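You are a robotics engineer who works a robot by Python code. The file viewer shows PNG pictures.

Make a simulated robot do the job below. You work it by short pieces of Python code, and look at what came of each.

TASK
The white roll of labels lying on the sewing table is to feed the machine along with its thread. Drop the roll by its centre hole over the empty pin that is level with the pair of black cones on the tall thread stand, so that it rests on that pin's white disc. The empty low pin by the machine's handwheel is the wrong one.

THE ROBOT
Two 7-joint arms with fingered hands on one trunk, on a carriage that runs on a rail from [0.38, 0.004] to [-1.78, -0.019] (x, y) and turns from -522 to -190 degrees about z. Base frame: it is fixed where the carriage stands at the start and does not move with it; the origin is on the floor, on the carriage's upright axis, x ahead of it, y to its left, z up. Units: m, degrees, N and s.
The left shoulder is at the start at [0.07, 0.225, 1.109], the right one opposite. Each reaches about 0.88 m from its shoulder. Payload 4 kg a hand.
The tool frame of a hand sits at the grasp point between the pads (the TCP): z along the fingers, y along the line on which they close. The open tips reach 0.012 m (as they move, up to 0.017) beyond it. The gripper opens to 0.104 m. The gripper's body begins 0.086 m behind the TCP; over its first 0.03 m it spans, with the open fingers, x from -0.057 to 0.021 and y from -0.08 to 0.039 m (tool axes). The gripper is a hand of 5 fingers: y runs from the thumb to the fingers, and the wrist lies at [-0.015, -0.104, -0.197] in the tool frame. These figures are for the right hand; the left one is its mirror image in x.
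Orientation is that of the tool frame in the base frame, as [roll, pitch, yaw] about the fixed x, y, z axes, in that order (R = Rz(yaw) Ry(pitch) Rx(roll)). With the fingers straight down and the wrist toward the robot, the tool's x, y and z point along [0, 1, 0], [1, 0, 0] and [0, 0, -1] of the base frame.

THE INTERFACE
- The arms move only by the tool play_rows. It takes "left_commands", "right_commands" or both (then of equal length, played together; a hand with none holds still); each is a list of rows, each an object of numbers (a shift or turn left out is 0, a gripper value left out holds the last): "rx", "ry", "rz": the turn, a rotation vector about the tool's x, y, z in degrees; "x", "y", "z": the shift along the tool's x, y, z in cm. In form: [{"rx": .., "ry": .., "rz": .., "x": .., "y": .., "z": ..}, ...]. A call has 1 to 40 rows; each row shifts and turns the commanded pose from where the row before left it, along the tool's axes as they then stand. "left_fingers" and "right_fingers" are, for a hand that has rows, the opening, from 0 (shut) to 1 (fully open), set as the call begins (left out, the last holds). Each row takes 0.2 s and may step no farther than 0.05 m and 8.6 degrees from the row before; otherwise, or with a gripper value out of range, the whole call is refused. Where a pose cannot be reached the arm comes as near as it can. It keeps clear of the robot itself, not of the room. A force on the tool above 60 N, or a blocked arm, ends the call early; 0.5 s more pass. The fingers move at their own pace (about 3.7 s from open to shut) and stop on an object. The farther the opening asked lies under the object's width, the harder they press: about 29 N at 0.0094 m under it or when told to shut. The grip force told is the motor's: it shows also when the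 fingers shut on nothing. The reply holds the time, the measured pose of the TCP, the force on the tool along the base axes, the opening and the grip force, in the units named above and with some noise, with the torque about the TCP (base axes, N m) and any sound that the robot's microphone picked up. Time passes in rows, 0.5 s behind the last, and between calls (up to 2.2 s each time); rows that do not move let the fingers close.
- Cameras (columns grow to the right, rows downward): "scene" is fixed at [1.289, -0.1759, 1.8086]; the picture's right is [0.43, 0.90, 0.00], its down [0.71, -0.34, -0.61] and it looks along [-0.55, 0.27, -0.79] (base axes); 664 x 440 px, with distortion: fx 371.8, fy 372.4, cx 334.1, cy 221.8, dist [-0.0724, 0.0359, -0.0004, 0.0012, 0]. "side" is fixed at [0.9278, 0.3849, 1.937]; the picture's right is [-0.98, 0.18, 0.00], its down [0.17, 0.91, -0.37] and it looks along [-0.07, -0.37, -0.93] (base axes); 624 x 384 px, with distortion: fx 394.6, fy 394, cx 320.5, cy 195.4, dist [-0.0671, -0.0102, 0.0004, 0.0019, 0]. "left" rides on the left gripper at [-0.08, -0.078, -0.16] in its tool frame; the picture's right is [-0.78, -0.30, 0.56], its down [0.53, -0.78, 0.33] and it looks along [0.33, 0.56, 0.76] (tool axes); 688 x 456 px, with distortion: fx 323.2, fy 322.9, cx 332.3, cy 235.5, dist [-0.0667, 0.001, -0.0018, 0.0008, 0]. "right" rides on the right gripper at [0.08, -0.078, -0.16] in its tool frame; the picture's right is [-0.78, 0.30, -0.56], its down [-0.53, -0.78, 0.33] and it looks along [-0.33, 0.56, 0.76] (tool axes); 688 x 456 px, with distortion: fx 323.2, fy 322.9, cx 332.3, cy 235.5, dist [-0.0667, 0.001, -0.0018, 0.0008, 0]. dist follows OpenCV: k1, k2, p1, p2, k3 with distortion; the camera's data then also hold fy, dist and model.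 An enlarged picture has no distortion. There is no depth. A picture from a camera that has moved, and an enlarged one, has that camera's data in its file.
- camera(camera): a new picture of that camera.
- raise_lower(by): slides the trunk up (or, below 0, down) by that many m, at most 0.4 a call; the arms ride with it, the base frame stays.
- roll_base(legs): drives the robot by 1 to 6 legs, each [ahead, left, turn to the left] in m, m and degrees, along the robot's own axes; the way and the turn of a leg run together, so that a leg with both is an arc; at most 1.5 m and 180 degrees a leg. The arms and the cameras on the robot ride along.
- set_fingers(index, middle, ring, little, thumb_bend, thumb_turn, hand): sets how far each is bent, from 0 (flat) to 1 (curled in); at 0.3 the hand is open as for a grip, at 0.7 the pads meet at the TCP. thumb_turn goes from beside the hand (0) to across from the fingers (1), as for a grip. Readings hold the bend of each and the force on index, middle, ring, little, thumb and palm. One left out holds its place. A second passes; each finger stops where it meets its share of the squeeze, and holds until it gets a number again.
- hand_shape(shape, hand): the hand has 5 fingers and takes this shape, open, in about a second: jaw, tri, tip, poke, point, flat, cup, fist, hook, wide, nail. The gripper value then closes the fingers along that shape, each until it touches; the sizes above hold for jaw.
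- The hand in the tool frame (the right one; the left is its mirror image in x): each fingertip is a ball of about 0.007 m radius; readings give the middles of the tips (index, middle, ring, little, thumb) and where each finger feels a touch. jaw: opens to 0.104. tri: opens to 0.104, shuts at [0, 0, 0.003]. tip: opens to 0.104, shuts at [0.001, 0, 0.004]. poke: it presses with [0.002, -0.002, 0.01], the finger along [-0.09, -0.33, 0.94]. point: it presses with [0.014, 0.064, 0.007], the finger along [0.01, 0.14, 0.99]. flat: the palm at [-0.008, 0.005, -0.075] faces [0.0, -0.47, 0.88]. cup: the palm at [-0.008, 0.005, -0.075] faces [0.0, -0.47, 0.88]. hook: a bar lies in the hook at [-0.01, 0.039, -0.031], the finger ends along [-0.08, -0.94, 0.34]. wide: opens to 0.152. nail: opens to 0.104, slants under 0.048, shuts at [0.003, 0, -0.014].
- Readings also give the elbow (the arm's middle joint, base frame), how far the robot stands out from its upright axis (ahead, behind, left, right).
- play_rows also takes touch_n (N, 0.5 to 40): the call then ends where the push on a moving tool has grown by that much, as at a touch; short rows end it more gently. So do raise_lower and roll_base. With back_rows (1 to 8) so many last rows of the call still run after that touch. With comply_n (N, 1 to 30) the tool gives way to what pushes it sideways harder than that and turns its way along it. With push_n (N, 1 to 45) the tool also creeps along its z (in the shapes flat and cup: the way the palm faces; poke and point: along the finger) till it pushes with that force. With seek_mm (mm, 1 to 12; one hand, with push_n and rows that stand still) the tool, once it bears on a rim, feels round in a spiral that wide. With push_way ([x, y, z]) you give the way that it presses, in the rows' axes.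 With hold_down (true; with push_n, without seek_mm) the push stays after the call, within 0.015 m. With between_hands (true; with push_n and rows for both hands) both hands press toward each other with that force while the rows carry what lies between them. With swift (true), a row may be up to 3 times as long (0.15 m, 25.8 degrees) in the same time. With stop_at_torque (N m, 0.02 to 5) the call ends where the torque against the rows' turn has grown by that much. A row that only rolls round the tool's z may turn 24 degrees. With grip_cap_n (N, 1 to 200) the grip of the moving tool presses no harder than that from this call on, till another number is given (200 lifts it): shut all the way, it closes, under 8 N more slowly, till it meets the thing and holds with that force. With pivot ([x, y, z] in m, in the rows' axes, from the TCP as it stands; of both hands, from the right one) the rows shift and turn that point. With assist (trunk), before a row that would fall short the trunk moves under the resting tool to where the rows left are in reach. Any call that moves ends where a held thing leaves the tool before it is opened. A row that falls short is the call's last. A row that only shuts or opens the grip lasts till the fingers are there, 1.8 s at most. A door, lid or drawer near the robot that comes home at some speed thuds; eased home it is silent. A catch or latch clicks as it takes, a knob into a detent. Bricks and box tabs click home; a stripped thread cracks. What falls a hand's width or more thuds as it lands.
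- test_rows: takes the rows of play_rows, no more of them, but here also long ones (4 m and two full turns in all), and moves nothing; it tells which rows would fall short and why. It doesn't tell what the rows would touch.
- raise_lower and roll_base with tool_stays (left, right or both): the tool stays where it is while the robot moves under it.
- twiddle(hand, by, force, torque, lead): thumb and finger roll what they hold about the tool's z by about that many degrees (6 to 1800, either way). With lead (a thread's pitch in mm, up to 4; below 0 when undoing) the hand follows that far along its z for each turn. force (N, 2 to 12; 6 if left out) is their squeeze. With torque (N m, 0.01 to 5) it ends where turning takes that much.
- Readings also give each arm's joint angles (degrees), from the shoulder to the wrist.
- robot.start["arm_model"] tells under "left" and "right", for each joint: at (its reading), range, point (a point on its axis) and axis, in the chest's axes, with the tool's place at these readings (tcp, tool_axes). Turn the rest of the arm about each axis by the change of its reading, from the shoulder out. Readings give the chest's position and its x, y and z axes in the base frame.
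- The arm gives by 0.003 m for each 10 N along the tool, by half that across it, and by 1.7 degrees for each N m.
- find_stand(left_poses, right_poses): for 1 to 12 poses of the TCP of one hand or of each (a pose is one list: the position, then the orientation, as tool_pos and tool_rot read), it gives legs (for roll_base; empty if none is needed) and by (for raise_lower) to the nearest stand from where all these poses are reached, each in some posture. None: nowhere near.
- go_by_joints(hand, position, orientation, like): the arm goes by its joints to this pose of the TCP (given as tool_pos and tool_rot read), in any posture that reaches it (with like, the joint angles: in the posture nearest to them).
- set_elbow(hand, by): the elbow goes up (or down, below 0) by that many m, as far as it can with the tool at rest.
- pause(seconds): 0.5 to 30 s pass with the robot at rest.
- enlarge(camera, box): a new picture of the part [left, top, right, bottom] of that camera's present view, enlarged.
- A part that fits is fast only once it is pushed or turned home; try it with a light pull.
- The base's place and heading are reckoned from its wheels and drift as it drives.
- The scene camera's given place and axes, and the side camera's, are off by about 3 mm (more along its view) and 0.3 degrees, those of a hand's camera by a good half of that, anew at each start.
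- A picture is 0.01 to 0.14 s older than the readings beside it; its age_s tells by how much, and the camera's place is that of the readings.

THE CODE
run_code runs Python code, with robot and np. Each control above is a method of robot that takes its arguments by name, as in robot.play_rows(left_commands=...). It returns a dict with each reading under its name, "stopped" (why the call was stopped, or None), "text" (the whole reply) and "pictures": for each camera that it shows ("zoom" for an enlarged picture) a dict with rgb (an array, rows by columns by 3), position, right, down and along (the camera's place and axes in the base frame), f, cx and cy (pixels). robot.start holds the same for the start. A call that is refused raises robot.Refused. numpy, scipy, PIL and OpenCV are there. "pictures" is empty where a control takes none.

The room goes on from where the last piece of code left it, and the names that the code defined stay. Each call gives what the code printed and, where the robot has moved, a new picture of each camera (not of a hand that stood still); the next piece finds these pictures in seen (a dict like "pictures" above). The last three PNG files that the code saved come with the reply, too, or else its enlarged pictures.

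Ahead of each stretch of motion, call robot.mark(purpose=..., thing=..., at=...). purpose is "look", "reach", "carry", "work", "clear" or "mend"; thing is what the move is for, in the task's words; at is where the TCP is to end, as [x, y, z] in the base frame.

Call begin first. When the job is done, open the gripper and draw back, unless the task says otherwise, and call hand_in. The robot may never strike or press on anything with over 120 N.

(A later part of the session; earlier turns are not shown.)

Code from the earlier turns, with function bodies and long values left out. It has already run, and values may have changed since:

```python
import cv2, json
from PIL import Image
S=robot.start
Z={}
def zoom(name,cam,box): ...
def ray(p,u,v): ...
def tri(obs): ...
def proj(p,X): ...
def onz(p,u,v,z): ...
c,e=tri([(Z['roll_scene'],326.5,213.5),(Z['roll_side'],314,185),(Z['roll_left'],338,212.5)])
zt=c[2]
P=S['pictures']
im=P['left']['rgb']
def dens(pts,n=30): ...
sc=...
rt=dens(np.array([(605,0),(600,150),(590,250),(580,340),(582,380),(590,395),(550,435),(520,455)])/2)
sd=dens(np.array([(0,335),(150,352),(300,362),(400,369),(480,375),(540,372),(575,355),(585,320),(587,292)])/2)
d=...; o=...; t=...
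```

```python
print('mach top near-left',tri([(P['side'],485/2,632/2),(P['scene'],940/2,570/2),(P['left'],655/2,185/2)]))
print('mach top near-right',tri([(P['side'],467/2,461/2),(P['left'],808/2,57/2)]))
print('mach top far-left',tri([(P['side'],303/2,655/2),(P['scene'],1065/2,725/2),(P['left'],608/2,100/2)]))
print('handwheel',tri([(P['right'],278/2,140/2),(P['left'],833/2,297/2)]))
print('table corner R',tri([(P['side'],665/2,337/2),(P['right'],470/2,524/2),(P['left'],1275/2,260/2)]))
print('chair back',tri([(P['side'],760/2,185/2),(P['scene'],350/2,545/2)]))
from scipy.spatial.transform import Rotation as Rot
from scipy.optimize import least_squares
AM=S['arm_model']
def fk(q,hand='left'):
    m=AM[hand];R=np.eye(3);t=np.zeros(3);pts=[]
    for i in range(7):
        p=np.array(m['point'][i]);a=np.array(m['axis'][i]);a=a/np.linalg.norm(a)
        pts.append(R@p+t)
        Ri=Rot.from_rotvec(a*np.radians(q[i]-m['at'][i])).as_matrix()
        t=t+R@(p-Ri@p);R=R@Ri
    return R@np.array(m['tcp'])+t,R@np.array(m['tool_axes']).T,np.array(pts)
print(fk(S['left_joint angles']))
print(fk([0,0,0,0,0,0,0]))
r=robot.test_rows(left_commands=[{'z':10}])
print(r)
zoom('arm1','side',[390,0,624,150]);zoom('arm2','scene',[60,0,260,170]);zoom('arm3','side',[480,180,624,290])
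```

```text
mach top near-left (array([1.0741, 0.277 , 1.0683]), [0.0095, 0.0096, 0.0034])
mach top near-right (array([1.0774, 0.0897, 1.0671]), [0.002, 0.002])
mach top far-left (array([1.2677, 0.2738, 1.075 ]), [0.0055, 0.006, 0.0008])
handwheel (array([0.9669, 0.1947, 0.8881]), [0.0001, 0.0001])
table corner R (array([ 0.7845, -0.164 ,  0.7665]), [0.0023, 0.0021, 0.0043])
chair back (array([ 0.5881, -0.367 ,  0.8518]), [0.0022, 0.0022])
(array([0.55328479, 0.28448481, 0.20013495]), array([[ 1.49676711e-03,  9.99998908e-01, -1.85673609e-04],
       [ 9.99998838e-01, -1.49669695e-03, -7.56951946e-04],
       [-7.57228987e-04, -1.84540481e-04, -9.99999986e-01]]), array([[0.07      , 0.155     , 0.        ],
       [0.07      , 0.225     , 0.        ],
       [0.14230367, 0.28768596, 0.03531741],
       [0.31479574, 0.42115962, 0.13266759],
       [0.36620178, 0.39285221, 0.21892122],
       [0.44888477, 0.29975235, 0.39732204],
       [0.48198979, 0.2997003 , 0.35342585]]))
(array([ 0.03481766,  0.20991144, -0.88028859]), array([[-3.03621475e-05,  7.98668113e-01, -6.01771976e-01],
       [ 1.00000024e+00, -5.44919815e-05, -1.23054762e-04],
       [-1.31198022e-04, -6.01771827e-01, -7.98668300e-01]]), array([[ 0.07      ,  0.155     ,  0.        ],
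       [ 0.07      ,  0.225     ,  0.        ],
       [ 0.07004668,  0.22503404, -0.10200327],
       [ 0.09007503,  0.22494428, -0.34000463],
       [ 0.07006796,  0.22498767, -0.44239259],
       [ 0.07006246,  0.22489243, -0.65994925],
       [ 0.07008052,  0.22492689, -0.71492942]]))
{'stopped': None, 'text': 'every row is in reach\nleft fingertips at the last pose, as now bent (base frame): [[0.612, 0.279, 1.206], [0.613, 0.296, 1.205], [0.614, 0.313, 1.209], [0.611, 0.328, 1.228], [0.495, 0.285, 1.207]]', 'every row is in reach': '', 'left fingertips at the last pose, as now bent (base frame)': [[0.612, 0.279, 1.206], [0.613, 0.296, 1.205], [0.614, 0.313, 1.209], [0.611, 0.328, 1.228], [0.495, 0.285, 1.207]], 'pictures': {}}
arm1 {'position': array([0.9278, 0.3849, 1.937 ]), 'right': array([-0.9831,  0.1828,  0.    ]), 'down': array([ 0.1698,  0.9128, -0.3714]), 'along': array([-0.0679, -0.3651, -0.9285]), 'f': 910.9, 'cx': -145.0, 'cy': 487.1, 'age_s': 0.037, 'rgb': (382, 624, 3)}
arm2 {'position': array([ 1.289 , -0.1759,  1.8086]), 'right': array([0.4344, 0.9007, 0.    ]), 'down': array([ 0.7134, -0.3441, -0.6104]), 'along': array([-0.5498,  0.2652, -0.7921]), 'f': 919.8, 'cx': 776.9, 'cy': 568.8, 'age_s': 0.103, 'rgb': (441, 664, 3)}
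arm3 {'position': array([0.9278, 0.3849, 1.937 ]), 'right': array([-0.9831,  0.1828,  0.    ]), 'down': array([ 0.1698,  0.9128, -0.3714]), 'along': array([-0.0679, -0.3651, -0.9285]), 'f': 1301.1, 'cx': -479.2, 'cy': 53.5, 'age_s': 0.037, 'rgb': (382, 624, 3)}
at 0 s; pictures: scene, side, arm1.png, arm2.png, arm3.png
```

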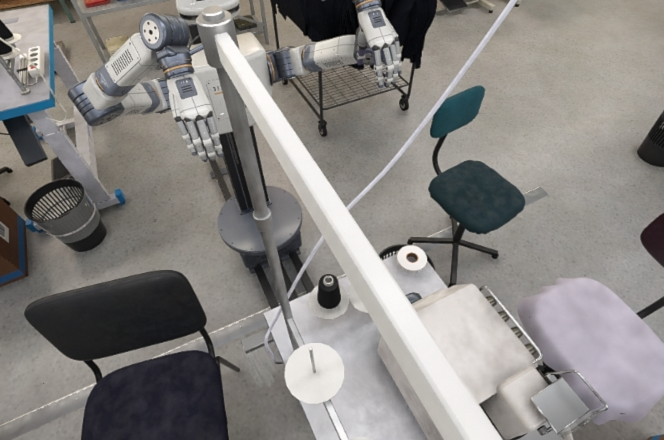

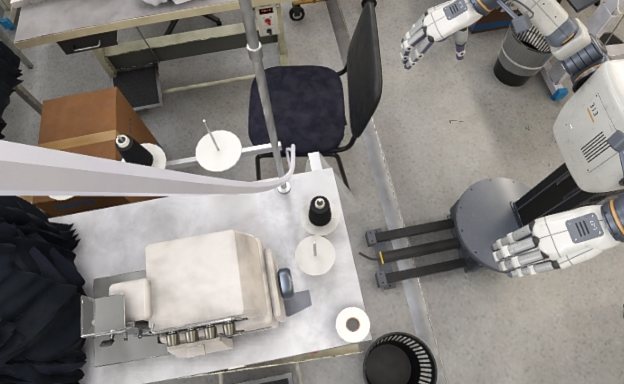

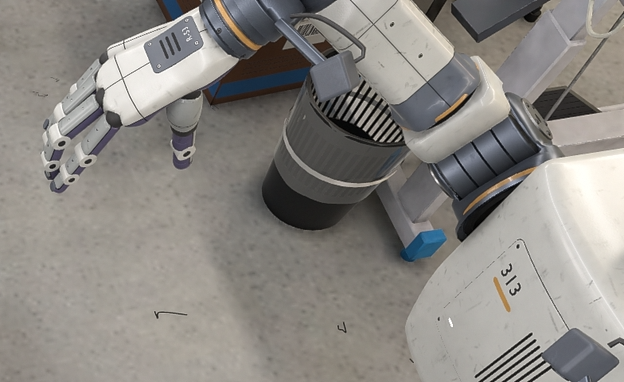

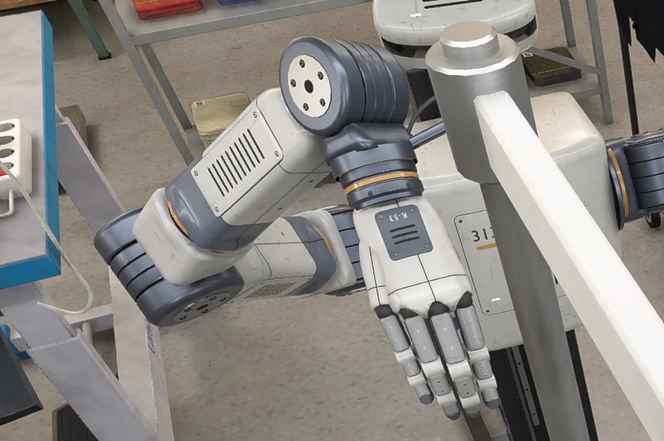

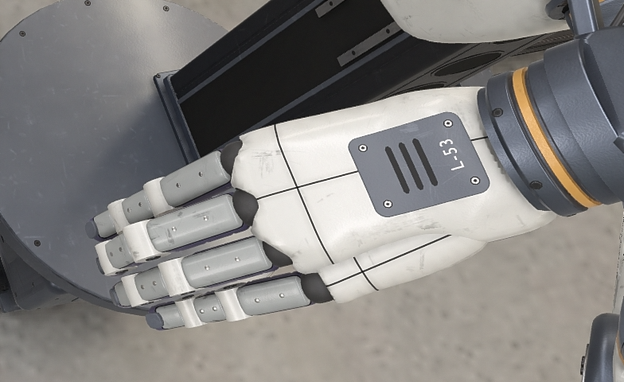

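```python
cord=dens([(0.907,-0.187,0.87),(0.907,-0.159,0.94),(0.907,-0.109,1.039),(0.906,-0.07,1.121),(0.907,-0.018,1.218),(0.914,0.037,1.297),(0.924,0.112,1.387),(0.928,0.154,1.452),(0.932,0.184,1.502),(0.938,0.213,1.56),(0.942,0.242,1.62),(0.95,0.35,1.88)],10)
OBS={'cord':(cord,0.006),'pole':(dens([(0.952,-0.123,0.77),(0.951,-0.124,1.67)],90),0.013),
 'toparm':(dens([(0.95,-0.122,1.65),(1.6,-0.122,1.65)],40),0.015),
 'cone2':(dens([(1.284,-0.122,1.08),(1.284,-0.122,1.18)],10),0.04),
 'disc2':(np.array([(1.284+0.057*np.cos(a),-0.122+0.057*np.sin(a),1.074) for a in np.linspace(0,6.28,30)]),0.003),
 'lowpin':(dens([(0.894,0.126,0.83),(0.894,0.126,0.967)],10),0.004),
 'lowdisc':(np.array([(0.895+0.057*np.cos(a),0.126+0.057*np.sin(a),0.834) for a in np.linspace(0,6.28,30)]),0.003),
 'lowcone':(dens([(0.86,0.015,0.83),(0.86,0.015,0.94)],10),0.04)}
BOX={'machine':([1.04,0.07,0.76],[1.29,0.33,1.08]),'mach2':([0.96,0.08,0.76],[1.08,0.31,1.0]),'table':([0.778,-0.165,0.72],[1.9,0.378,0.766])}
def Rz(a): return Rot.from_euler('z',a,degrees=True).as_matrix()
def Rtool(theta,psi,phi=0):
    # theta: tilt from straight down about tool y; psi: heading of the tool z's level part
    t=np.radians(theta)
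    z=np.array([np.sin(t),0,-np.cos(t)]);y=np.array([0,1.,0]);x=np.cross(y,z)
    return Rz(psi)@Rot.from_euler('x',phi,degrees=True).as_matrix()@np.stack([x,y,z],1)
def spheres(q,base,hand='left'):
    p,R,J=fk(q,hand);s=1 if hand=='left' else -1
    L=[]
    def cap(n,a,b,r,k=8):
        for t in np.linspace(0,1,k):L.append((n,a+(b-a)*t,r))
    T=lambda x,y,z:p+R@np.array([s*x,y,z])
    cap('upper',J[1],J[3],0.055);L.append(('elbow',J[3],0.075));cap('fore',J[3],J[5],0.05,12);L.append(('wrist',J[5],0.065))
    cap('hand',J[5],T(0.015,-0.04,-0.11),0.042);cap('palm',T(0.0,0.01,-0.07),T(0.04,0.01,-0.07),0.028,3)
    L.append(('cam',T(-0.08,-0.078,-0.16),0.03))
    for x in(-0.006,0.011,0.028,0.045):cap('fing',T(x,0.045,-0.06),T(x,0.07,-0.003 if x<0.04 else -0.02),0.01,4)
    cap('thumb',T(0,-0.045,-0.09),T(0,-0.068,0),0.011,5)
    Rb=Rz(base[1]);o=np.array([base[0],0.0105*base[0],base[2]])
    return [l[0] for l in L],np.array([Rb@l[1]+o for l in L]),np.array([l[2] for l in L])
def clear(q,base,hand='left',skip=()):
    n,C,r=spheres(q,base,hand);out=[]
    for k,(pts,ro) in OBS.items():
        D=np.linalg.norm(C[:,None]-pts[None],axis=2).min(1)-r-ro;i=D.argmin();out.append((round(float(D[i]),3),k,n[i]))
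    for k,(lo,hi) in BOX.items():
        if k in skip: continue
        D=np.linalg.norm(C-np.clip(C,lo,hi),axis=1)-r;i=D.argmin();out.append((round(float(D[i]),3),k,n[i]))
    return sorted(out)
rng=np.array(AM['left']['range'])
def ik(p,R,base,q0,w=2e-4,elz=None):
    Rb=Rz(base[1]);o=np.array([base[0],0.0105*base[0],base[2]]);pl=Rb.T@(np.array(p)-o);Rl=Rb.T@R
    q0=np.clip(q0,rng[:,0]+1.01,rng[:,1]-1.01)
    def f(q):
        a,B,J=fk(q)
        e=[a-pl,0.3*Rot.from_matrix(Rl.T@B).as_rotvec(),w*np.radians(q-q0)]
        if elz is not None:e.append([0.02*(J[3][2]+base[2]-elz)])
        return np.concatenate(e)
    s=least_squares(f,q0,bounds=(rng[:,0]+1,rng[:,1]-1),max_nfev=60,x_scale=57.)
    return s.x,float(np.linalg.norm(s.fun[:6])),Rb@fk(s.x)[2][3]+o
PIN=np.array([1.091,-0.121])
import time;t0=time.time()
for base in [(0.37,-20,1.11),(0.37,-35,1.11),(0.37,-35,1.25)]:
  for th in (40,55):
    for psi in (-80,-100,-120):
        q=np.array([90,40,-70,70,0,40,0.])
        for z in (1.245,1.09):
            q,e,el=ik([*PIN,z],Rtool(th,psi),base,q,elz=1.2)
            print(base,th,psi,z,q.round(),round(e,3),el.round(2),clear(q,base)[:2])
print(time.time()-t0)
```

```text
(0.37, -20, 1.11) 40 -80 1.245 [105.  28. -64.  70.  65. -80.  83.] 0.0 [0.84 0.23 1.2 ] [(-0.042, 'cord', 'fore'), (0.02, 'pole', 'cam')]
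(0.37, -20, 1.11) 40 -80 1.09 [109.  38. -98.  87.  69. -55. 102.] 0.0 [0.83 0.29 1.2 ] [(-0.015, 'cord', 'wrist'), (0.02, 'pole', 'cam')]
(0.37, -20, 1.11) 40 -100 1.245 [105.  28. -63.  60.  83. -74.  56.] 0.0 [0.84 0.23 1.2 ] [(-0.008, 'cord', 'fore'), (0.047, 'pole', 'cam')]
(0.37, -20, 1.11) 40 -100 1.09 [ 110.   40. -101.   78.   96.  -43.   65.] 0.0 [0.83 0.29 1.2 ] [(0.037, 'cord', 'wrist'), (0.047, 'pole', 'cam')]
(0.37, -20, 1.11) 40 -120 1.245 [104.  19. -48.  38.  87. -83.  25.] 0.0 [0.84 0.18 1.2 ] [(0.014, 'cord', 'fore'), (0.065, 'pole', 'thumb')]
(0.37, -20, 1.11) 40 -120 1.09 [ 109.   35. -103.   62.  131.  -49.   21.] 0.0 [0.83 0.27 1.2 ] [(0.039, 'disc2', 'fing'), (0.059, 'cone2', 'fing')]
(0.37, -20, 1.11) 55 -80 1.245 [103.  37. -69.  80.  67. -64.  96.] 0.0 [0.83 0.28 1.18] [(-0.031, 'cord', 'fore'), (0.044, 'pole', 'cam')]
(0.37, -20, 1.11) 55 -80 1.09 [ 111.   44. -107.   93.   59.  -38.  121.] 0.0 [0.82 0.32 1.2 ] [(0.003, 'cord', 'wrist'), (0.044, 'pole', 'cam')]
(0.37, -20, 1.11) 55 -100 1.245 [108.  37. -77.  67. 100. -54.  62.] 0.0 [0.83 0.28 1.2 ] [(0.018, 'cord', 'fore'), (0.05, 'pole', 'thumb')]
(0.37, -20, 1.11) 55 -100 1.09 [ 112.   43. -110.   81.  112.  -25.   61.] 0.0 [0.82 0.31 1.2 ] [(0.048, 'machine', 'wrist'), (0.05, 'pole', 'thumb')]
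(0.37, -20, 1.11) 55 -120 1.245 [105.  28. -70.  42. 119. -69.  27.] 0.0 [0.84 0.22 1.2 ] [(0.052, 'cord', 'fore'), (0.065, 'pole', 'thumb')]
(0.37, -20, 1.11) 55 -120 1.09 [ 110.   36. -114.   61.  161.  -43.    6.] 0.0 [0.83 0.27 1.2 ] [(0.043, 'disc2', 'fing'), (0.046, 'machine', 'wrist')]
(0.37, -35, 1.11) 40 -80 1.245 [112.  52. -73.  85.  70. -83.  89.] 0.0 [0.87 0.24 1.2 ] [(-0.035, 'cord', 'fore'), (0.02, 'pole', 'cam')]
(0.37, -35, 1.11) 40 -80 1.09 [ 122.   61. -111.  101.   67.  -58.  107.] 0.0 [0.85 0.29 1.2 ] [(-0.015, 'cord', 'wrist'), (0.02, 'pole', 'cam')]
(0.37, -35, 1.11) 40 -100 1.245 [113.  54. -76.  76.  88. -74.  63.] 0.0 [0.87 0.25 1.2 ] [(0.0, 'cord', 'fore'), (0.047, 'pole', 'cam')]
(0.37, -35, 1.11) 40 -100 1.09 [ 124.   63. -115.   93.   92.  -44.   71.] 0.0 [0.85 0.31 1.2 ] [(0.037, 'cord', 'wrist'), (0.047, 'pole', 'cam')]
(0.37, -35, 1.11) 40 -120 1.245 [111.  50. -72.  60. 104. -77.  35.] 0.0 [0.88 0.22 1.2 ] [(0.036, 'cord', 'fore'), (0.065, 'pole', 'thumb')]
(0.37, -35, 1.11) 40 -120 1.09 [ 121.   60. -115.   79.  126.  -46.   27.] 0.0 [0.85 0.29 1.2 ] [(0.039, 'disc2', 'fing'), (0.059, 'cone2', 'fing')]
(0.37, -35, 1.11) 55 -80 1.245 [119.  61. -88.  94.  73. -63. 102.] 0.0 [0.85 0.29 1.2 ] [(-0.029, 'cord', 'fore'), (0.044, 'pole', 'cam')]
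(0.37, -35, 1.11) 55 -80 1.09 [ 129.   66. -125.  106.   56.  -40.  125.] 0.0 [0.83 0.32 1.2 ] [(0.003, 'cord', 'wrist'), (0.044, 'pole', 'cam')]
(0.37, -35, 1.11) 55 -100 1.245 [120.  61. -91.  82. 101. -54.  68.] 0.0 [0.85 0.3  1.2 ] [(0.022, 'cord', 'fore'), (0.05, 'pole', 'thumb')]
(0.37, -35, 1.11) 55 -100 1.09 [ 130.   66. -129.   95.  103.  -25.   69.] 0.0 [0.83 0.33 1.2 ] [(0.048, 'machine', 'wrist'), (0.05, 'pole', 'thumb')]
(0.37, -35, 1.11) 55 -120 1.245 [115.  55. -87.  63. 126. -64.  34.] 0.0 [0.87 0.26 1.2 ] [(0.065, 'cord', 'fore'), (0.065, 'pole', 'thumb')]
(0.37, -35, 1.11) 55 -120 1.09 [ 123.   61. -126.   77.  154.  -39.   11.] 0.0 [0.85 0.3  1.2 ] [(0.043, 'disc2', 'fing'), (0.046, 'machine', 'wrist')]
(0.37, -35, 1.25) 40 -80 1.245 [ 73.  53. -41. 100.  50. -85.  89.] 0.0 [0.88 0.24 1.2 ] [(-0.033, 'cord', 'fore'), (0.02, 'pole', 'cam')]
(0.37, -35, 1.25) 40 -80 1.09 [ 70.  63. -68. 105.  43. -60. 107.] 0.0 [0.86 0.3  1.2 ] [(-0.015, 'cord', 'wrist'), (0.02, 'pole', 'cam')]
(0.37, -35, 1.25) 40 -100 1.245 [ 72.  55. -38.  91.  68. -75.  65.] 0.0 [0.88 0.26 1.2 ] [(0.002, 'cord', 'fore'), (0.047, 'pole', 'cam')]
(0.37, -35, 1.25) 40 -100 1.09 [ 68.  65. -65.  96.  67. -46.  73.] 0.0 [0.85 0.31 1.2 ] [(0.037, 'cord', 'wrist'), (0.047, 'pole', 'cam')]
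(0.37, -35, 1.25) 40 -120 1.245 [ 73.  51. -35.  77.  84. -77.  36.] 0.0 [0.88 0.23 1.2 ] [(0.038, 'cord', 'fore'), (0.065, 'pole', 'thumb')]
(0.37, -35, 1.25) 40 -120 1.09 [ 70.  62. -65.  82.  99. -47.  30.] 0.0 [0.86 0.29 1.2 ] [(0.039, 'disc2', 'fing'), (0.059, 'cone2', 'fing')]
(0.37, -35, 1.25) 55 -80 1.245 [ 68.  62. -45. 106.  51. -65. 103.] 0.0 [0.86 0.3  1.2 ] [(-0.028, 'cord', 'fore'), (0.044, 'pole', 'cam')]
(0.37, -35, 1.25) 55 -80 1.09 [ 66.  69. -71. 107.  32. -42. 125.] 0.0 [0.84 0.33 1.2 ] [(0.003, 'cord', 'wrist'), (0.044, 'pole', 'cam')]
(0.37, -35, 1.25) 55 -100 1.245 [ 68.  63. -43.  94.  79. -55.  70.] 0.0 [0.86 0.3  1.2 ] [(0.024, 'cord', 'fore'), (0.05, 'pole', 'thumb')]
(0.37, -35, 1.25) 55 -100 1.09 [ 65.  70. -68.  96.  77. -26.  72.] 0.0 [0.84 0.33 1.2 ] [(0.048, 'machine', 'wrist'), (0.05, 'pole', 'thumb')]
(0.37, -35, 1.25) 55 -120 1.245 [ 71.  57. -41.  77. 103. -63.  36.] 0.0 [0.87 0.27 1.2 ] [(0.065, 'pole', 'thumb'), (0.068, 'cone2', 'fing')]
(0.37, -35, 1.25) 55 -120 1.09 [ 70.  64. -71.  78. 126. -39.  15.] 0.0 [0.86 0.3  1.2 ] [(0.043, 'disc2', 'fing'), (0.046, 'machine', 'wrist')]
1.3271567821502686
at 0 s; pictures: none, as the robot has not moved
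```

```python
a=np.linspace(0,2*np.pi,72)
def circ(c,r): return np.array(c)+r*np.stack([np.cos(a),np.sin(a),0*a],1)
def core_center(p):
    im=p['rgb'].astype(int);m=((im[...,0]-im[...,2])>45)&(im[...,0]>85)
    m=cv2.morphologyEx(m.astype(np.uint8),cv2.MORPH_CLOSE,np.ones((3,3)))
    cs,_=cv2.findContours(m,cv2.RETR_EXTERNAL,cv2.CHAIN_APPROX_NONE);cc=max(cs,key=cv2.contourArea)
    return cv2.fitEllipse(cv2.convexHull(cc))
obs=[]
zoom('roll_right','right',[0,75,70,132])
for n in ['roll_scene','roll_side','roll_left','roll_right']:
    e=core_center(Z[n]);print(n,e);obs.append((Z[n],*e[0]))
print(tri(obs),tri(obs[2:]),tri(obs[:2]))
ims=[]
for (p,u,v) in obs:
    cc=onz(p,u,v,0.7905);print(cc.round(4));im=p['rgb'].copy()
    for dz,col in((0,(255,0,0)),(-0.025,(0,255,0))):
        for r in (0.0478,0.017):
            for x,y in proj(p,circ(cc+[0,0,dz],r)):cv2.circle(im,(int(round(x)),int(round(y))),1,col,-1)
    ims.append(im[:380+60,:620] if im.shape[0]>=440 else np.pad(im[:,:620],((0,440-im.shape[0]),(0,0),(0,0))))
Image.fromarray(np.vstack([np.hstack(ims[:2]),np.hstack(ims[2:])])).save('fit.png')
print('bin rim', [onz(P['side'],u,v,0.3).round(3) for u,v in [(364,367),(437,370),(398,332)]], tri([(P['side'],400,370),(P['left'],447,362)]))
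print('base disc',[onz(P['side'],u,v,0.28).round(3) for u,v in [(456,225),(495,178),(505,272)]])
def pose(p,R): return [*map(float,p),*map(float,Rot.from_matrix(R).as_euler('xyz',degrees=True))]
print(robot.find_stand(left_poses=[pose([*PIN,z],Rtool(50,-120)) for z in (1.245,1.09)])['text'])
for psi in (0,-15,-30):
    print(robot.find_stand(left_poses=[pose([0.8244,0.3296,0.781],Rtool(50,psi))])['text'])
    print(ik([0.8244,0.3296,0.781],Rtool(50,psi),(0,0,1.1085),np.array([70,20,-50,40,70,-30,30.])))
```

```text
roll_right {'position': array([ 0.5057, -0.0625,  1.4359]), 'right': array([ 0.2963, -0.7764,  0.5563]), 'down': array([-0.7773, -0.5345, -0.3319]), 'along': array([ 0.5551, -0.334 , -0.7618]), 'f': 2109.5, 'cx': 2466.5, 'cy': 1165.6, 'age_s': 0.054, 'rgb': (452, 688, 3)}
roll_scene ((326.01031494140625, 213.57122802734375), (110.77864837646484, 137.2423095703125), 108.19422912597656)
roll_side ((313.0592956542969, 185.11703491210938), (105.81450653076172, 112.34600067138672), 163.94285583496094)
roll_left ((337.3684387207031, 212.50900268554688), (119.02753448486328, 134.44033813476562), 47.31309509277344)
roll_right ((233.59841918945312, 202.60205078125), (127.1596450805664, 226.79696655273438), 102.79824829101562)
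(array([0.8249, 0.3296, 0.7913]), [0.0022, 0.0028, 0.0019, 0.0015]) (array([0.8221, 0.3272, 0.7967]), [0.0013, 0.0013]) (array([0.8246, 0.3301, 0.7901]), [0.0025, 0.0025])
[0.8227 0.3287 0.7905]
[0.8267 0.3315 0.7905]
[0.8238 0.3282 0.7905]
[0.8266 0.3314 0.7905]
bin rim [array([0.774, 0.472, 0.3  ]), array([0.5  , 0.537, 0.3  ]), array([0.614, 0.371, 0.3  ])] (array([0.6311, 0.5102, 0.2329]), [0.0046, 0.0046])
base disc [array([ 0.244, -0.019,  0.28 ]), array([-0.009, -0.204,  0.28 ]), array([0.099, 0.223, 0.28 ])]
legs: [[0.3644, 0.004, 0.0], [0.0, 0.0, -60.0]]
by: 0.1
legs: [[0.1394, 0.0015, 0.0]]
by: 0.0
(array([ 51.8538332 ,   8.726141  , -24.37915538,  42.02044829,
       -29.23082219, -59.52476823, 132.57720629]), 1.6155130373356327e-05, array([0.34656561, 0.26836724, 0.9144997 ]))
legs: [[0.0644, 0.0007, 0.0]]
by: -0.1
(array([ 46.52964235,  14.38863593, -21.74250677,  51.48792536,
       -17.39296168, -49.19370327, 115.35260518]), 9.66890081095545e-06, array([0.32316906, 0.30225889, 0.89415925]))
legs: [[0.0644, 0.0007, 0.0]]
by: -0.1
(array([ 46.12990406,  21.31956778, -25.47108665,  52.77459165,
         4.04352272, -38.44086174,  96.95240032]), 7.343000662800137e-07, array([0.31314928, 0.34055054, 0.89985717]))
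at 0 s; pictures: scene, side, roll_right.png, fit.png
```

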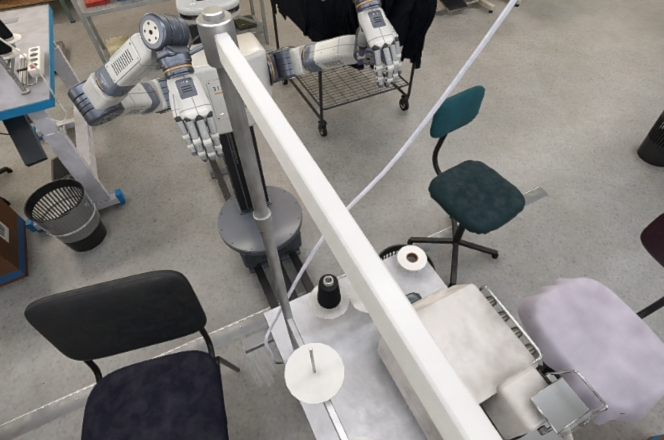

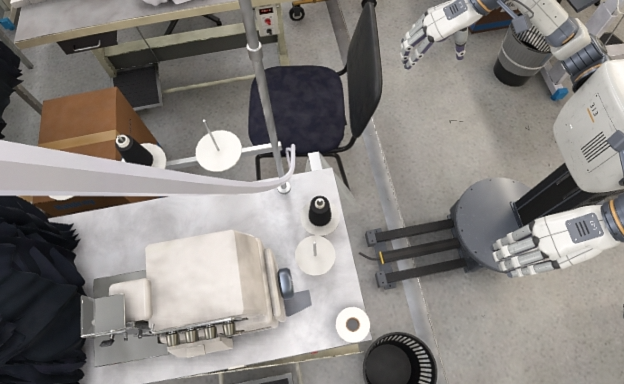

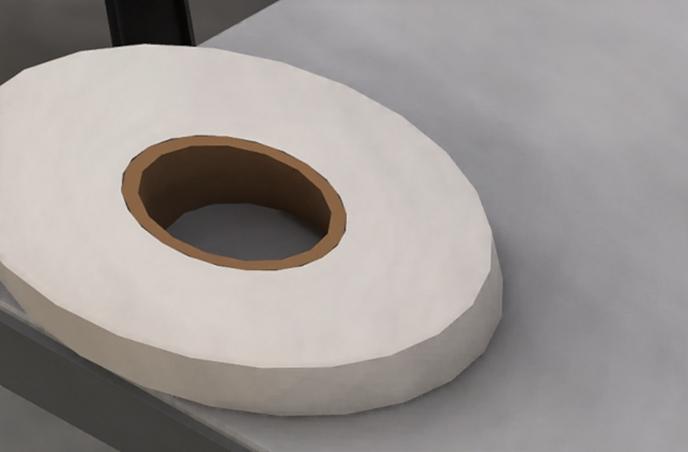

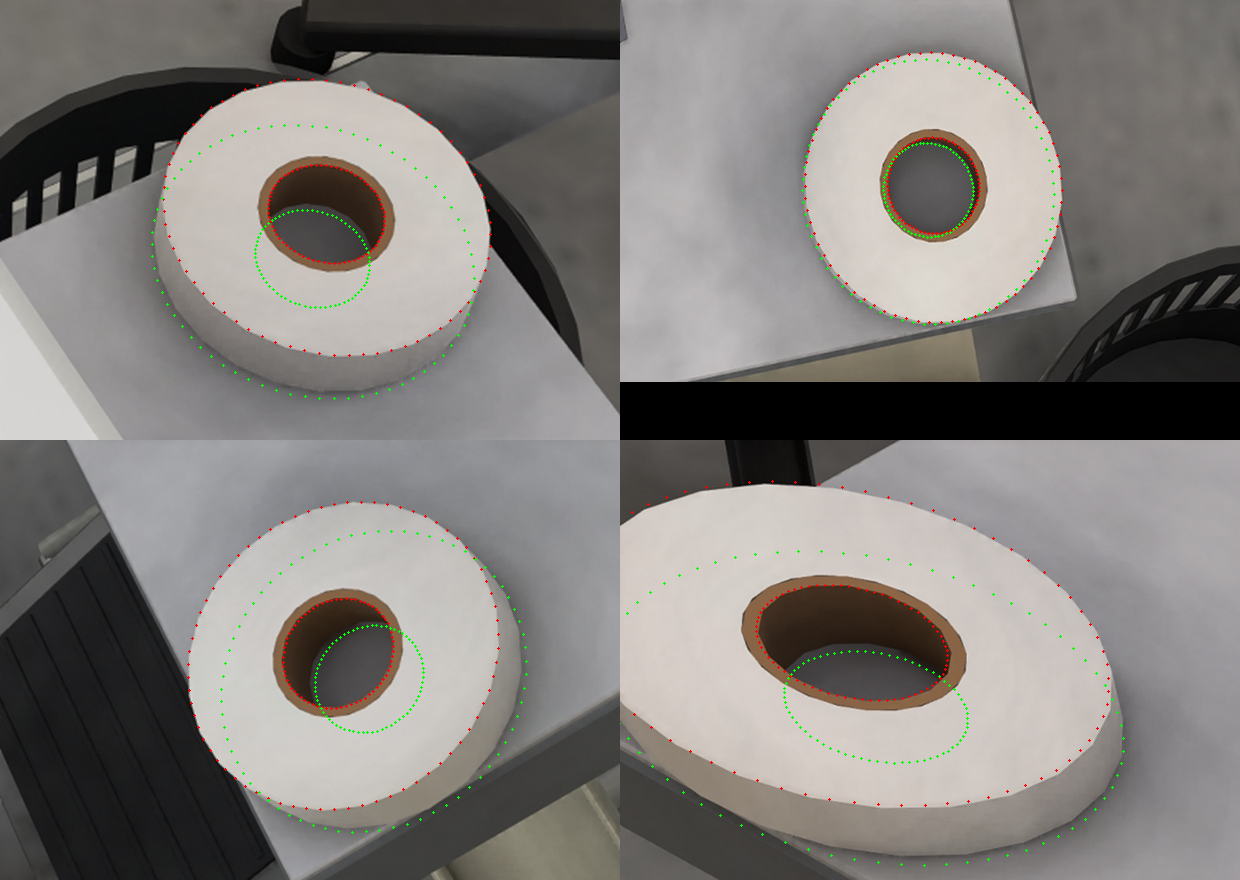

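```python
from scipy.spatial.transform import Slerp
from scipy.interpolate import CubicSpline, PchipInterpolator
def RofE(e): return Rot.from_euler('xyz',e,degrees=True).as_matrix()
CMD={'p':np.array(S['left_tool_pos']),'R':RofE(S['left_tool_rot'])}
def rows_from(poses,start=None):
    p,R=(CMD['p'],CMD['R']) if start is None else start;rows=[]
    for p2,R2 in poses:
        d=R.T@(np.array(p2)-p)*100;w=Rot.from_matrix(R.T@R2).as_rotvec(degrees=True)
        rows.append(dict(x=float(d[0]),y=float(d[1]),z=float(d[2]),rx=float(w[0]),ry=float(w[1]),rz=float(w[2])));p,R=np.array(p2),R2
    return rows
def ease(n,f=0.25):
    t=(np.arange(n)+0.5)/n;v=np.minimum(1,np.minimum(t,1-t)/f);return np.cumsum(v)/v.sum()
def line(p2,R2,n,start=None):
    p,R=(CMD['p'],CMD['R']) if start is None else start
    sl=Slerp([0,1],Rot.from_matrix([R,R2]));return [(p+(np.array(p2)-p)*s,sl(min(s,1)).as_matrix()) for s in ease(n)]
def maxstep(rows): return max(np.linalg.norm([r['x'],r['y'],r['z']]) for r in rows),max(np.linalg.norm([r['rx'],r['ry'],r['rz']]) for r in rows)
TH=45;PSG=-20
RG=Rtool(TH,PSG);G=np.array([0.8249,0.3296,0.7845])
PRE=G-0.05*RG[:,2]+[0,0,0.025]
ps=line(PRE,RG,18);ps2=line(G,RG,6,start=ps[-1])
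rows=rows_from(ps+ps2);print(maxstep(rows),PRE)
print(robot.test_rows(left_commands=rows)['text'])
q=np.array(S['left_joint angles'])
for p,R in ps+ps2:
    q,e,el=ik(p,R,(0,0,1.1085),q);print(q.round(),round(e,3),el.round(2),clear(q,(0,0,1.1085))[:2])
qg=q
for base in [(0.35,-35,1.11),(0.35,-45,1.11),(0.35,-55,1.11)]:
  for psi in (-115,-125):
    for elz in (1.1,1.2):
        q=np.array([110,55,-80,70,100,-60,30.])
        for z in (1.245,1.09):
            q,e,el=ik([*PIN,z],Rtool(TH,psi),base,q,elz=elz)
            print(base,psi,z,q.round(),round(e,3),el.round(2),clear(q,base)[:3])
```

```text
(np.float64(3.8666880731890068), np.float64(6.022223533764405)) [0.79167685 0.34169224 0.84485534]
every row is in reach
left fingertips at the last pose, as now bent (base frame): [[0.85, 0.381, 0.786], [0.84, 0.386, 0.774], [0.827, 0.392, 0.765], [0.803, 0.397, 0.767], [0.806, 0.273, 0.783]]
[ 116.   39.  -55.   74.   72. -114.   29.] 0.0 [0.31 0.43 1.24] [(0.336, 'cord', 'fing'), (0.445, 'mach2', 'fing')]
[ 114.   40.  -55.   76.   72. -113.   32.] 0.0 [0.31 0.43 1.23] [(0.335, 'cord', 'fing'), (0.433, 'mach2', 'fing')]
[ 111.   42.  -54.   79.   71. -110.   35.] 0.0 [0.31 0.44 1.22] [(0.335, 'cord', 'fing'), (0.414, 'mach2', 'fing')]
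[ 108.   44.  -55.   83.   70. -106.   41.] 0.0 [0.31 0.45 1.2 ] [(0.337, 'cord', 'fing'), (0.388, 'mach2', 'fing')]
[ 103.   47.  -56.   87.   68. -101.   47.] 0.0 [0.3  0.46 1.17] [(0.343, 'cord', 'fing'), (0.355, 'mach2', 'fing')]
[ 98.  50. -56.  91.  64. -97.  54.] 0.0 [0.3  0.47 1.15] [(0.323, 'mach2', 'fing'), (0.346, 'lowpin', 'fing')]
[ 93.  51. -57.  93.  61. -92.  61.] 0.0 [0.29 0.48 1.13] [(0.292, 'mach2', 'fing'), (0.324, 'lowpin', 'fing')]
[ 88.  52. -57.  95.  56. -88.  68.] 0.0 [0.29 0.48 1.11] [(0.264, 'mach2', 'fing'), (0.305, 'lowpin', 'fing')]
[ 83.  53. -57.  95.  51. -84.  75.] 0.0 [0.29 0.48 1.09] [(0.239, 'mach2', 'fing'), (0.289, 'lowpin', 'fing')]
[ 78.  52. -58.  94.  46. -80.  82.] 0.0 [0.29 0.48 1.07] [(0.217, 'mach2', 'fing'), (0.27, 'table', 'fing')]
[ 73.  51. -57.  93.  40. -76.  89.] 0.0 [0.29 0.48 1.05] [(0.201, 'mach2', 'fing'), (0.233, 'table', 'fing')]
[ 69.  49. -57.  90.  34. -73.  96.] 0.0 [0.29 0.47 1.03] [(0.19, 'mach2', 'fing'), (0.195, 'table', 'fing')]
[ 65.  46. -56.  87.  28. -70. 103.] 0.0 [0.3  0.46 1.01] [(0.158, 'table', 'fing'), (0.182, 'mach2', 'fing')]
[ 62.  43. -56.  82.  23. -67. 110.] 0.0 [0.3  0.45 1.  ] [(0.121, 'table', 'fing'), (0.166, 'lowdisc', 'thumb')]
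[ 59.  40. -54.  77.  18. -65. 114.] 0.0 [0.31 0.43 0.98] [(0.094, 'table', 'fing'), (0.147, 'lowdisc', 'thumb')]
[ 58.  38. -54.  73.  15. -63. 118.] 0.0 [0.31 0.42 0.97] [(0.076, 'table', 'fing'), (0.135, 'lowdisc', 'thumb')]
[ 57.  36. -54.  70.  14. -62. 120.] 0.0 [0.32 0.41 0.96] [(0.065, 'table', 'fing'), (0.129, 'lowdisc', 'thumb')]
[ 57.  36. -54.  69.  13. -61. 121.] 0.0 [0.32 0.41 0.96] [(0.061, 'table', 'fing'), (0.127, 'lowdisc', 'thumb')]
[ 57.  35. -54.  68.  13. -61. 121.] 0.0 [0.32 0.41 0.96] [(0.057, 'table', 'fing'), (0.125, 'lowdisc', 'thumb')]
[ 57.  33. -55.  65.  12. -58. 122.] 0.0 [0.32 0.4  0.96] [(0.045, 'table', 'fing'), (0.118, 'lowdisc', 'thumb')]
[ 57.  31. -55.  61.  11. -56. 122.] 0.0 [0.33 0.39 0.96] [(0.034, 'table', 'fing'), (0.113, 'lowdisc', 'thumb')]
[ 57.  29. -56.  57.  10. -54. 123.] 0.0 [0.33 0.38 0.95] [(0.024, 'table', 'fing'), (0.11, 'lowdisc', 'thumb')]
[ 58.  27. -56.  53.   9. -51. 123.] 0.0 [0.34 0.37 0.95] [(0.012, 'table', 'thumb'), (0.108, 'lowdisc', 'thumb')]
[ 58.  26. -56.  51.   9. -50. 123.] 0.0 [0.34 0.36 0.95] [(0.008, 'table', 'thumb'), (0.108, 'lowdisc', 'thumb')]
(0.35, -35, 1.11) -115 1.245 [ 89.  36. -19.  60.  66. -95.  37.] 0.0 [0.88 0.15 1.13] [(0.036, 'cord', 'fore'), (0.06, 'pole', 'thumb'), (0.071, 'cone2', 'fing')]
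(0.35, -35, 1.11) -115 1.09 [ 82.  59. -57.  77.  97. -61.  39.] 0.0 [0.85 0.27 1.09] [(0.041, 'disc2', 'fing'), (0.058, 'machine', 'fore'), (0.06, 'pole', 'thumb')]
(0.35, -35, 1.11) -115 1.245 [112.  51. -77.  60. 107. -71.  38.] 0.0 [0.85 0.23 1.2 ] [(0.03, 'cord', 'fore'), (0.06, 'pole', 'thumb'), (0.071, 'cone2', 'fing')]
(0.35, -35, 1.11) -115 1.09 [ 121.   60. -118.   77.  130.  -41.   29.] 0.0 [0.83 0.29 1.2 ] [(0.041, 'disc2', 'fing'), (0.06, 'pole', 'thumb'), (0.061, 'cone2', 'fing')]
(0.35, -35, 1.11) -125 1.245 [  93.   27.   -4.   47.   56. -103.   21.] 0.0 [0.87 0.1  1.14] [(0.033, 'cord', 'fore'), (0.069, 'cone2', 'fing'), (0.07, 'pole', 'thumb')]
(0.35, -35, 1.11) -125 1.09 [ 79.  53. -49.  67. 101. -70.  24.] 0.0 [0.86 0.24 1.08] [(0.04, 'disc2', 'fing'), (0.043, 'machine', 'fore'), (0.052, 'mach2', 'elbow')]
(0.35, -35, 1.11) -125 1.245 [109.  45. -70.  47. 111. -79.  24.] 0.0 [0.86 0.2  1.2 ] [(0.041, 'cord', 'fore'), (0.069, 'cone2', 'fing'), (0.07, 'pole', 'thumb')]
(0.35, -35, 1.11) -125 1.09 [ 118.   56. -118.   67.  144.  -50.   10.] 0.0 [0.84 0.26 1.2 ] [(0.04, 'disc2', 'fing'), (0.06, 'cone2', 'fing'), (0.069, 'pole', 'thumb')]
(0.35, -45, 1.11) -115 1.245 [ 85.  52. -18.  68.  72. -97.  41.] 0.0 [0.9  0.15 1.11] [(0.044, 'cord', 'fore'), (0.053, 'mach2', 'elbow'), (0.06, 'pole', 'thumb')]
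(0.35, -45, 1.11) -115 1.09 [ 76.  76. -54.  84. 101. -59.  40.] 0.0 [0.86 0.28 1.1 ] [(0.041, 'disc2', 'fing'), (0.059, 'machine', 'fore'), (0.06, 'pole', 'thumb')]
(0.35, -45, 1.11) -115 1.245 [126.  67. -94.  68. 111. -70.  40.] 0.0 [0.86 0.24 1.2 ] [(0.034, 'cord', 'fore'), (0.06, 'pole', 'thumb'), (0.071, 'cone2', 'fing')]
(0.35, -45, 1.11) -115 1.09 [ 149.   72. -146.   84.  129.  -41.   30.] 0.0 [0.84 0.29 1.2 ] [(0.041, 'disc2', 'fing'), (0.06, 'pole', 'thumb'), (0.061, 'cone2', 'fing')]
(0.35, -45, 1.11) -125 1.245 [ 91.  51. -24.  58.  81. -97.  29.] 0.0 [0.9  0.14 1.13] [(0.055, 'cord', 'fore'), (0.069, 'cone2', 'fing'), (0.07, 'pole', 'thumb')]
(0.35, -45, 1.11) -125 1.09 [ 79.  73. -55.  76. 110. -65.  25.] 0.0 [0.87 0.26 1.1 ] [(0.04, 'disc2', 'fing'), (0.048, 'machine', 'fore'), (0.06, 'cone2', 'fing')]
(0.35, -45, 1.11) -125 1.245 [121.  63. -87.  58. 118. -77.  26.] 0.0 [0.87 0.22 1.2 ] [(0.048, 'cord', 'fore'), (0.069, 'cone2', 'fing'), (0.07, 'pole', 'thumb')]
(0.35, -45, 1.11) -125 1.09 [ 140.   70. -139.   76.  143.  -49.   11.] 0.0 [0.85 0.27 1.2 ] [(0.04, 'disc2', 'fing'), (0.06, 'cone2', 'fing'), (0.069, 'pole', 'thumb')]
(0.35, -55, 1.11) -115 1.245 [ 81.  69. -17.  74.  80. -96.  43.] 0.0 [0.91 0.15 1.11] [(0.046, 'mach2', 'elbow'), (0.048, 'cord', 'fore'), (0.06, 'pole', 'thumb')]
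(0.35, -55, 1.11) -115 1.09 [112.  94. -92.  89. 106. -58.  38.] 0.0 [0.85 0.27 1.11] [(0.041, 'disc2', 'fing'), (0.06, 'pole', 'thumb'), (0.061, 'cone2', 'fing')]
(0.35, -55, 1.11) -115 1.245 [ 169.   77. -137.   74.  114.  -71.   40.] 0.0 [0.86 0.24 1.2 ] [(0.034, 'cord', 'fore'), (0.06, 'pole', 'thumb'), (0.071, 'cone2', 'fing')]
(0.35, -55, 1.11) -115 1.09 [ 26. 107. -24.  89. 131. -42.  27.] 0.0 [0.83 0.28 1.2 ] [(0.041, 'disc2', 'fing'), (0.06, 'pole', 'thumb'), (0.061, 'cone2', 'fing')]
(0.35, -55, 1.11) -125 1.245 [  86.   66.  -18.   64.   83. -101.   31.] 0.0 [0.91 0.13 1.12] [(0.054, 'mach2', 'elbow'), (0.06, 'cord', 'fore'), (0.06, 'machine', 'elbow')]
(0.35, -55, 1.11) -125 1.09 [ 87.  91. -68.  81. 118. -62.  22.] 0.0 [0.86 0.26 1.12] [(0.04, 'disc2', 'fing'), (0.057, 'machine', 'fore'), (0.06, 'cone2', 'fing')]
(0.35, -55, 1.11) -125 1.245 [ 153.   75. -121.   64.  121.  -77.   26.] 0.0 [0.87 0.22 1.2 ] [(0.048, 'cord', 'fore'), (0.069, 'cone2', 'fing'), (0.07, 'pole', 'thumb')]
(0.35, -55, 1.11) -125 1.09 [ 13. 105. -13.  81. 144. -50.  10.] 0.0 [0.84 0.26 1.2 ] [(0.04, 'disc2', 'fing'), (0.06, 'cone2', 'fing'), (0.069, 'pole', 'thumb')]
at 0 s; pictures: scene, side
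```

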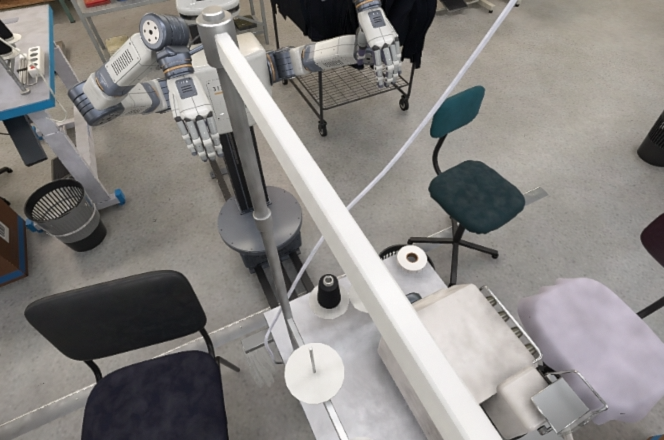

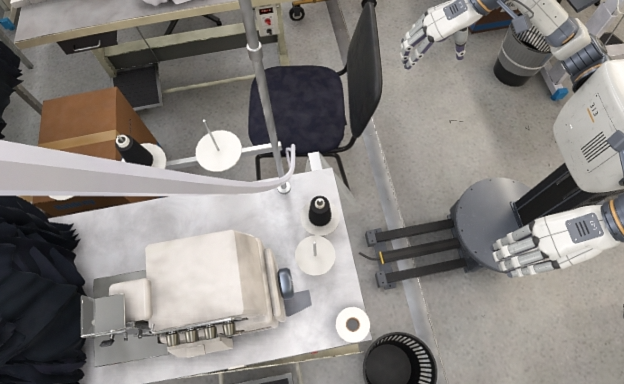

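```python
TH=46;PSG=-10
RG=Rtool(TH,PSG);PRE=G-0.05*RG[:,2]+[0,0,0.025]
ps=line(PRE,RG,18);ps2=line(G,RG,6,start=ps[-1])
t=robot.test_rows(left_commands=rows_from(ps+ps2));print(t['text'])
def play(ps,**k):
    r=robot.play_rows(left_commands=rows_from(ps),**k)
    if r['stopped'] is None: CMD['p'],CMD['R']=np.array(ps[-1][0]),ps[-1][1]
    else: CMD['p'],CMD['R']=np.array(r['left_tool_pos']),RofE(r['left_tool_rot'])
    print(r['text']);print('stopped',r['stopped'],'err',(np.array(r['left_tool_pos'])-ps[-1][0]).round(4),Rot.from_matrix(RofE(r['left_tool_rot'])@ps[-1][1].T).as_rotvec(degrees=True).round(2))
    return r
if 'every row is in reach' in t['text']:
    robot.mark(purpose='reach',thing='white roll of labels',at=[float(x) for x in G])
    r=play(ps)
```

```text
every row is in reach
left fingertips at the last pose, as now bent (base frame): [[0.841, 0.385, 0.787], [0.83, 0.388, 0.774], [0.816, 0.391, 0.764], [0.791, 0.392, 0.767], [0.816, 0.27, 0.783]]
time: 4.0
left_tool_pos: [0.7897, 0.3359, 0.8439]
left_tool_rot: [-179.7, 46.2, 170.1]
left_ft_force: [0.1, 0.8, -0.7]
left_wrist_torque: [0.01, 0.0, 0.04]
left_grip_width: 0.1037
left_gripper_force: 0.1
left_shape: jaw
left_bend: [0.3, 0.3, 0.3, 0.3, 0.3, 0.97]
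left_finger forces: [0.0, 0.0, 0.0, 0.0, 0.1, 0.0]
left_fingertips: [[-0.0059, 0.0586, 0.0025], [0.0108, 0.0596, 0.0037], [0.0279, 0.0601, -0.0002], [0.0427, 0.0563, -0.0184], [-0.0008, -0.0586, 0.0019]]
left_joint angles: [64.2, 34.4, -68.0, 68.1, 13.5, -69.1, 137.9]
left_elbow: [0.3321, 0.3999, 0.9884]
right_tool_pos: [0.5837, -0.1424, 1.2756]
right_tool_rot: [-180.0, 0.0, 90.0]
right_ft_force: [-0.8, 0.7, -0.8]
right_wrist_torque: [0.0, 0.03, -0.02]
right_grip_width: 0.1039
right_gripper_force: 0.0
right_shape: jaw
right_bend: [0.3, 0.3, 0.3, 0.3, 0.3, 0.97]
right_finger forces: [0.1, 0.0, 0.0, 0.1, 0.1, 0.1]
right_fingertips: [[0.0061, 0.0579, 0.0031], [-0.0111, 0.0592, 0.0043], [-0.0284, 0.0589, 0.0005], [-0.0439, 0.0572, -0.0191], [-0.0006, -0.0589, 0.0021]]
right_joint angles: [123.9, 27.8, -76.5, 73.7, -96.0, 100.8, -134.9]
right_elbow: [0.3214, -0.3694, 1.2873]
left joints allow a turn about the tool's z of: [90.0, -90.0]
trunk travel left (down, up): [-0.604, 0.336]
robot x, y, heading: [0.0005, -0.0012, 0.3]
stands out: [0.817, 2.002, 0.479, 0.442]
chest position: [-0.0012, -0.0006, 1.1076]
chest axes: [[1.0, 0.0, 0.0001], [0.0, 1.0, -0.0001], [-0.0001, 0.0001, 1.0]]
stopped None err [ 0.0002  0.0001 -0.0003] [-0.24 -0.16 -0.12]
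at 4 s; pictures: scene, left, side
```

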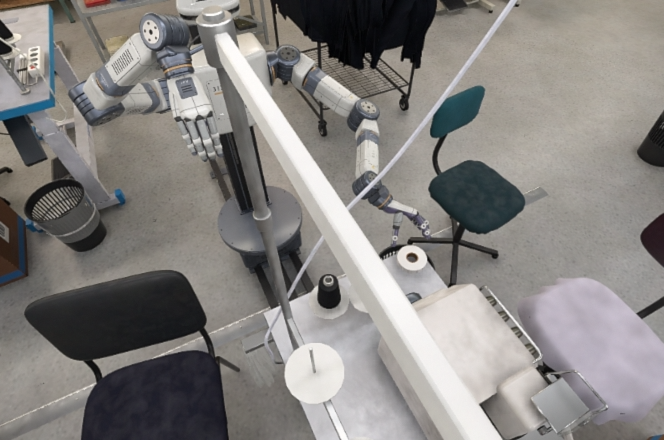

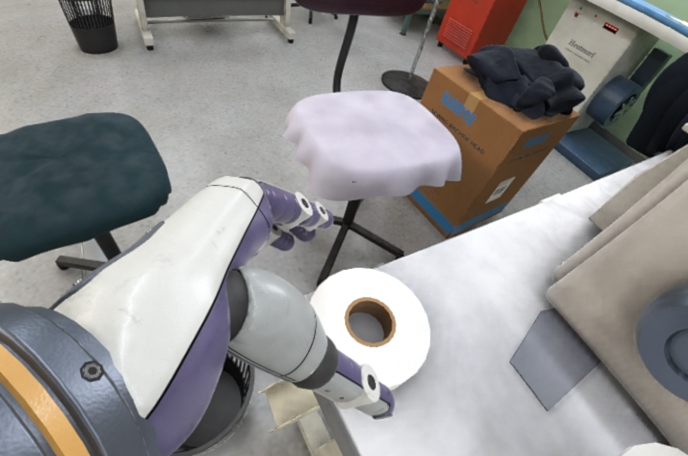

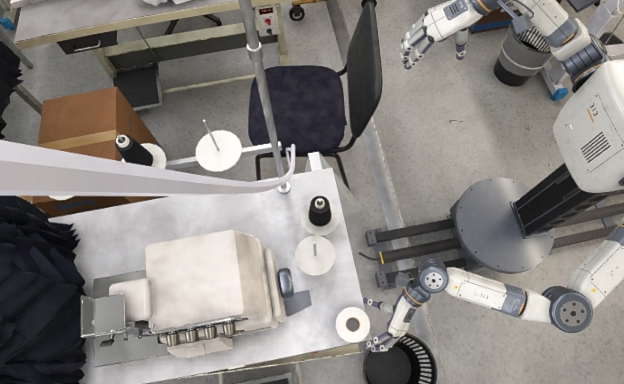

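```python
def tips(r): return np.array(r['left_tool_pos'])+np.array(r['left_fingertips'])@RofE(r['left_tool_rot']).T
def overlay(name,r,c=None,extra=[]):
    p=Z[name];im=cv2.resize(p['rgb'],None,fx=2,fy=2,interpolation=cv2.INTER_CUBIC)
    for X in tips(r):
        u,v=proj(p,X)[0]*2+0.5;rad=2*p['f']*0.007/((X-p['position'])@p['along'])
        cv2.circle(im,(int(round(u)),int(round(v))),int(round(rad)),(0,255,0),1)
    if c is not None:
        for rr in (0.0478,0.017):
            for x,y in proj(p,circ(c,rr))*2+0.5:cv2.circle(im,(int(round(x)),int(round(y))),1,(255,0,0),-1)
    for X in extra:
        u,v=proj(p,X)[0]*2+0.5;cv2.circle(im,(int(round(u)),int(round(v))),3,(0,0,255),-1)
    Image.fromarray(im).save(name+'.png')
zoom('l1','left',[280,180,460,430]);zoom('sc1','scene',[375,200,445,278]);zoom('sd1','side',[325,288,410,358])
for n in('l1','sc1','sd1'):overlay(n,r,[0.8249,0.3296,0.791])
print(core_center(Z['l1']))
```

```text
l1 {'position': array([0.716 , 0.2704, 1.0127]), 'right': array([ 0.8732, -0.4553,  0.1735]), 'down': array([-0.2652, -0.7429, -0.6146]), 'along': array([ 0.4088,  0.4908, -0.7695]), 'f': 564.7, 'cx': 275.2, 'cy': 97.8, 'age_s': 0.038, 'rgb': (452, 688, 3)}
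sc1 {'position': array([ 1.289 , -0.1759,  1.8086]), 'right': array([0.4344, 0.9007, 0.    ]), 'down': array([ 0.7134, -0.3441, -0.6104]), 'along': array([-0.5498,  0.2652, -0.7921]), 'f': 2089.9, 'cx': -96.8, 'cy': 122.6, 'age_s': 0.069, 'rgb': (441, 664, 3)}
sd1 {'position': array([0.9278, 0.3849, 1.937 ]), 'right': array([-0.9831,  0.1828,  0.    ]), 'down': array([ 0.1698,  0.9128, -0.3714]), 'along': array([-0.0679, -0.3651, -0.9285]), 'f': 2090.0, 'cx': 60.1, 'cy': -493.2, 'age_s': 0.071, 'rgb': (382, 624, 3)}
((341.6329040527344, 250.09019470214844), (81.05305480957031, 94.71123504638672), 131.08302307128906)
at 4 s; pictures: l1.png, sc1.png, sd1.png
```

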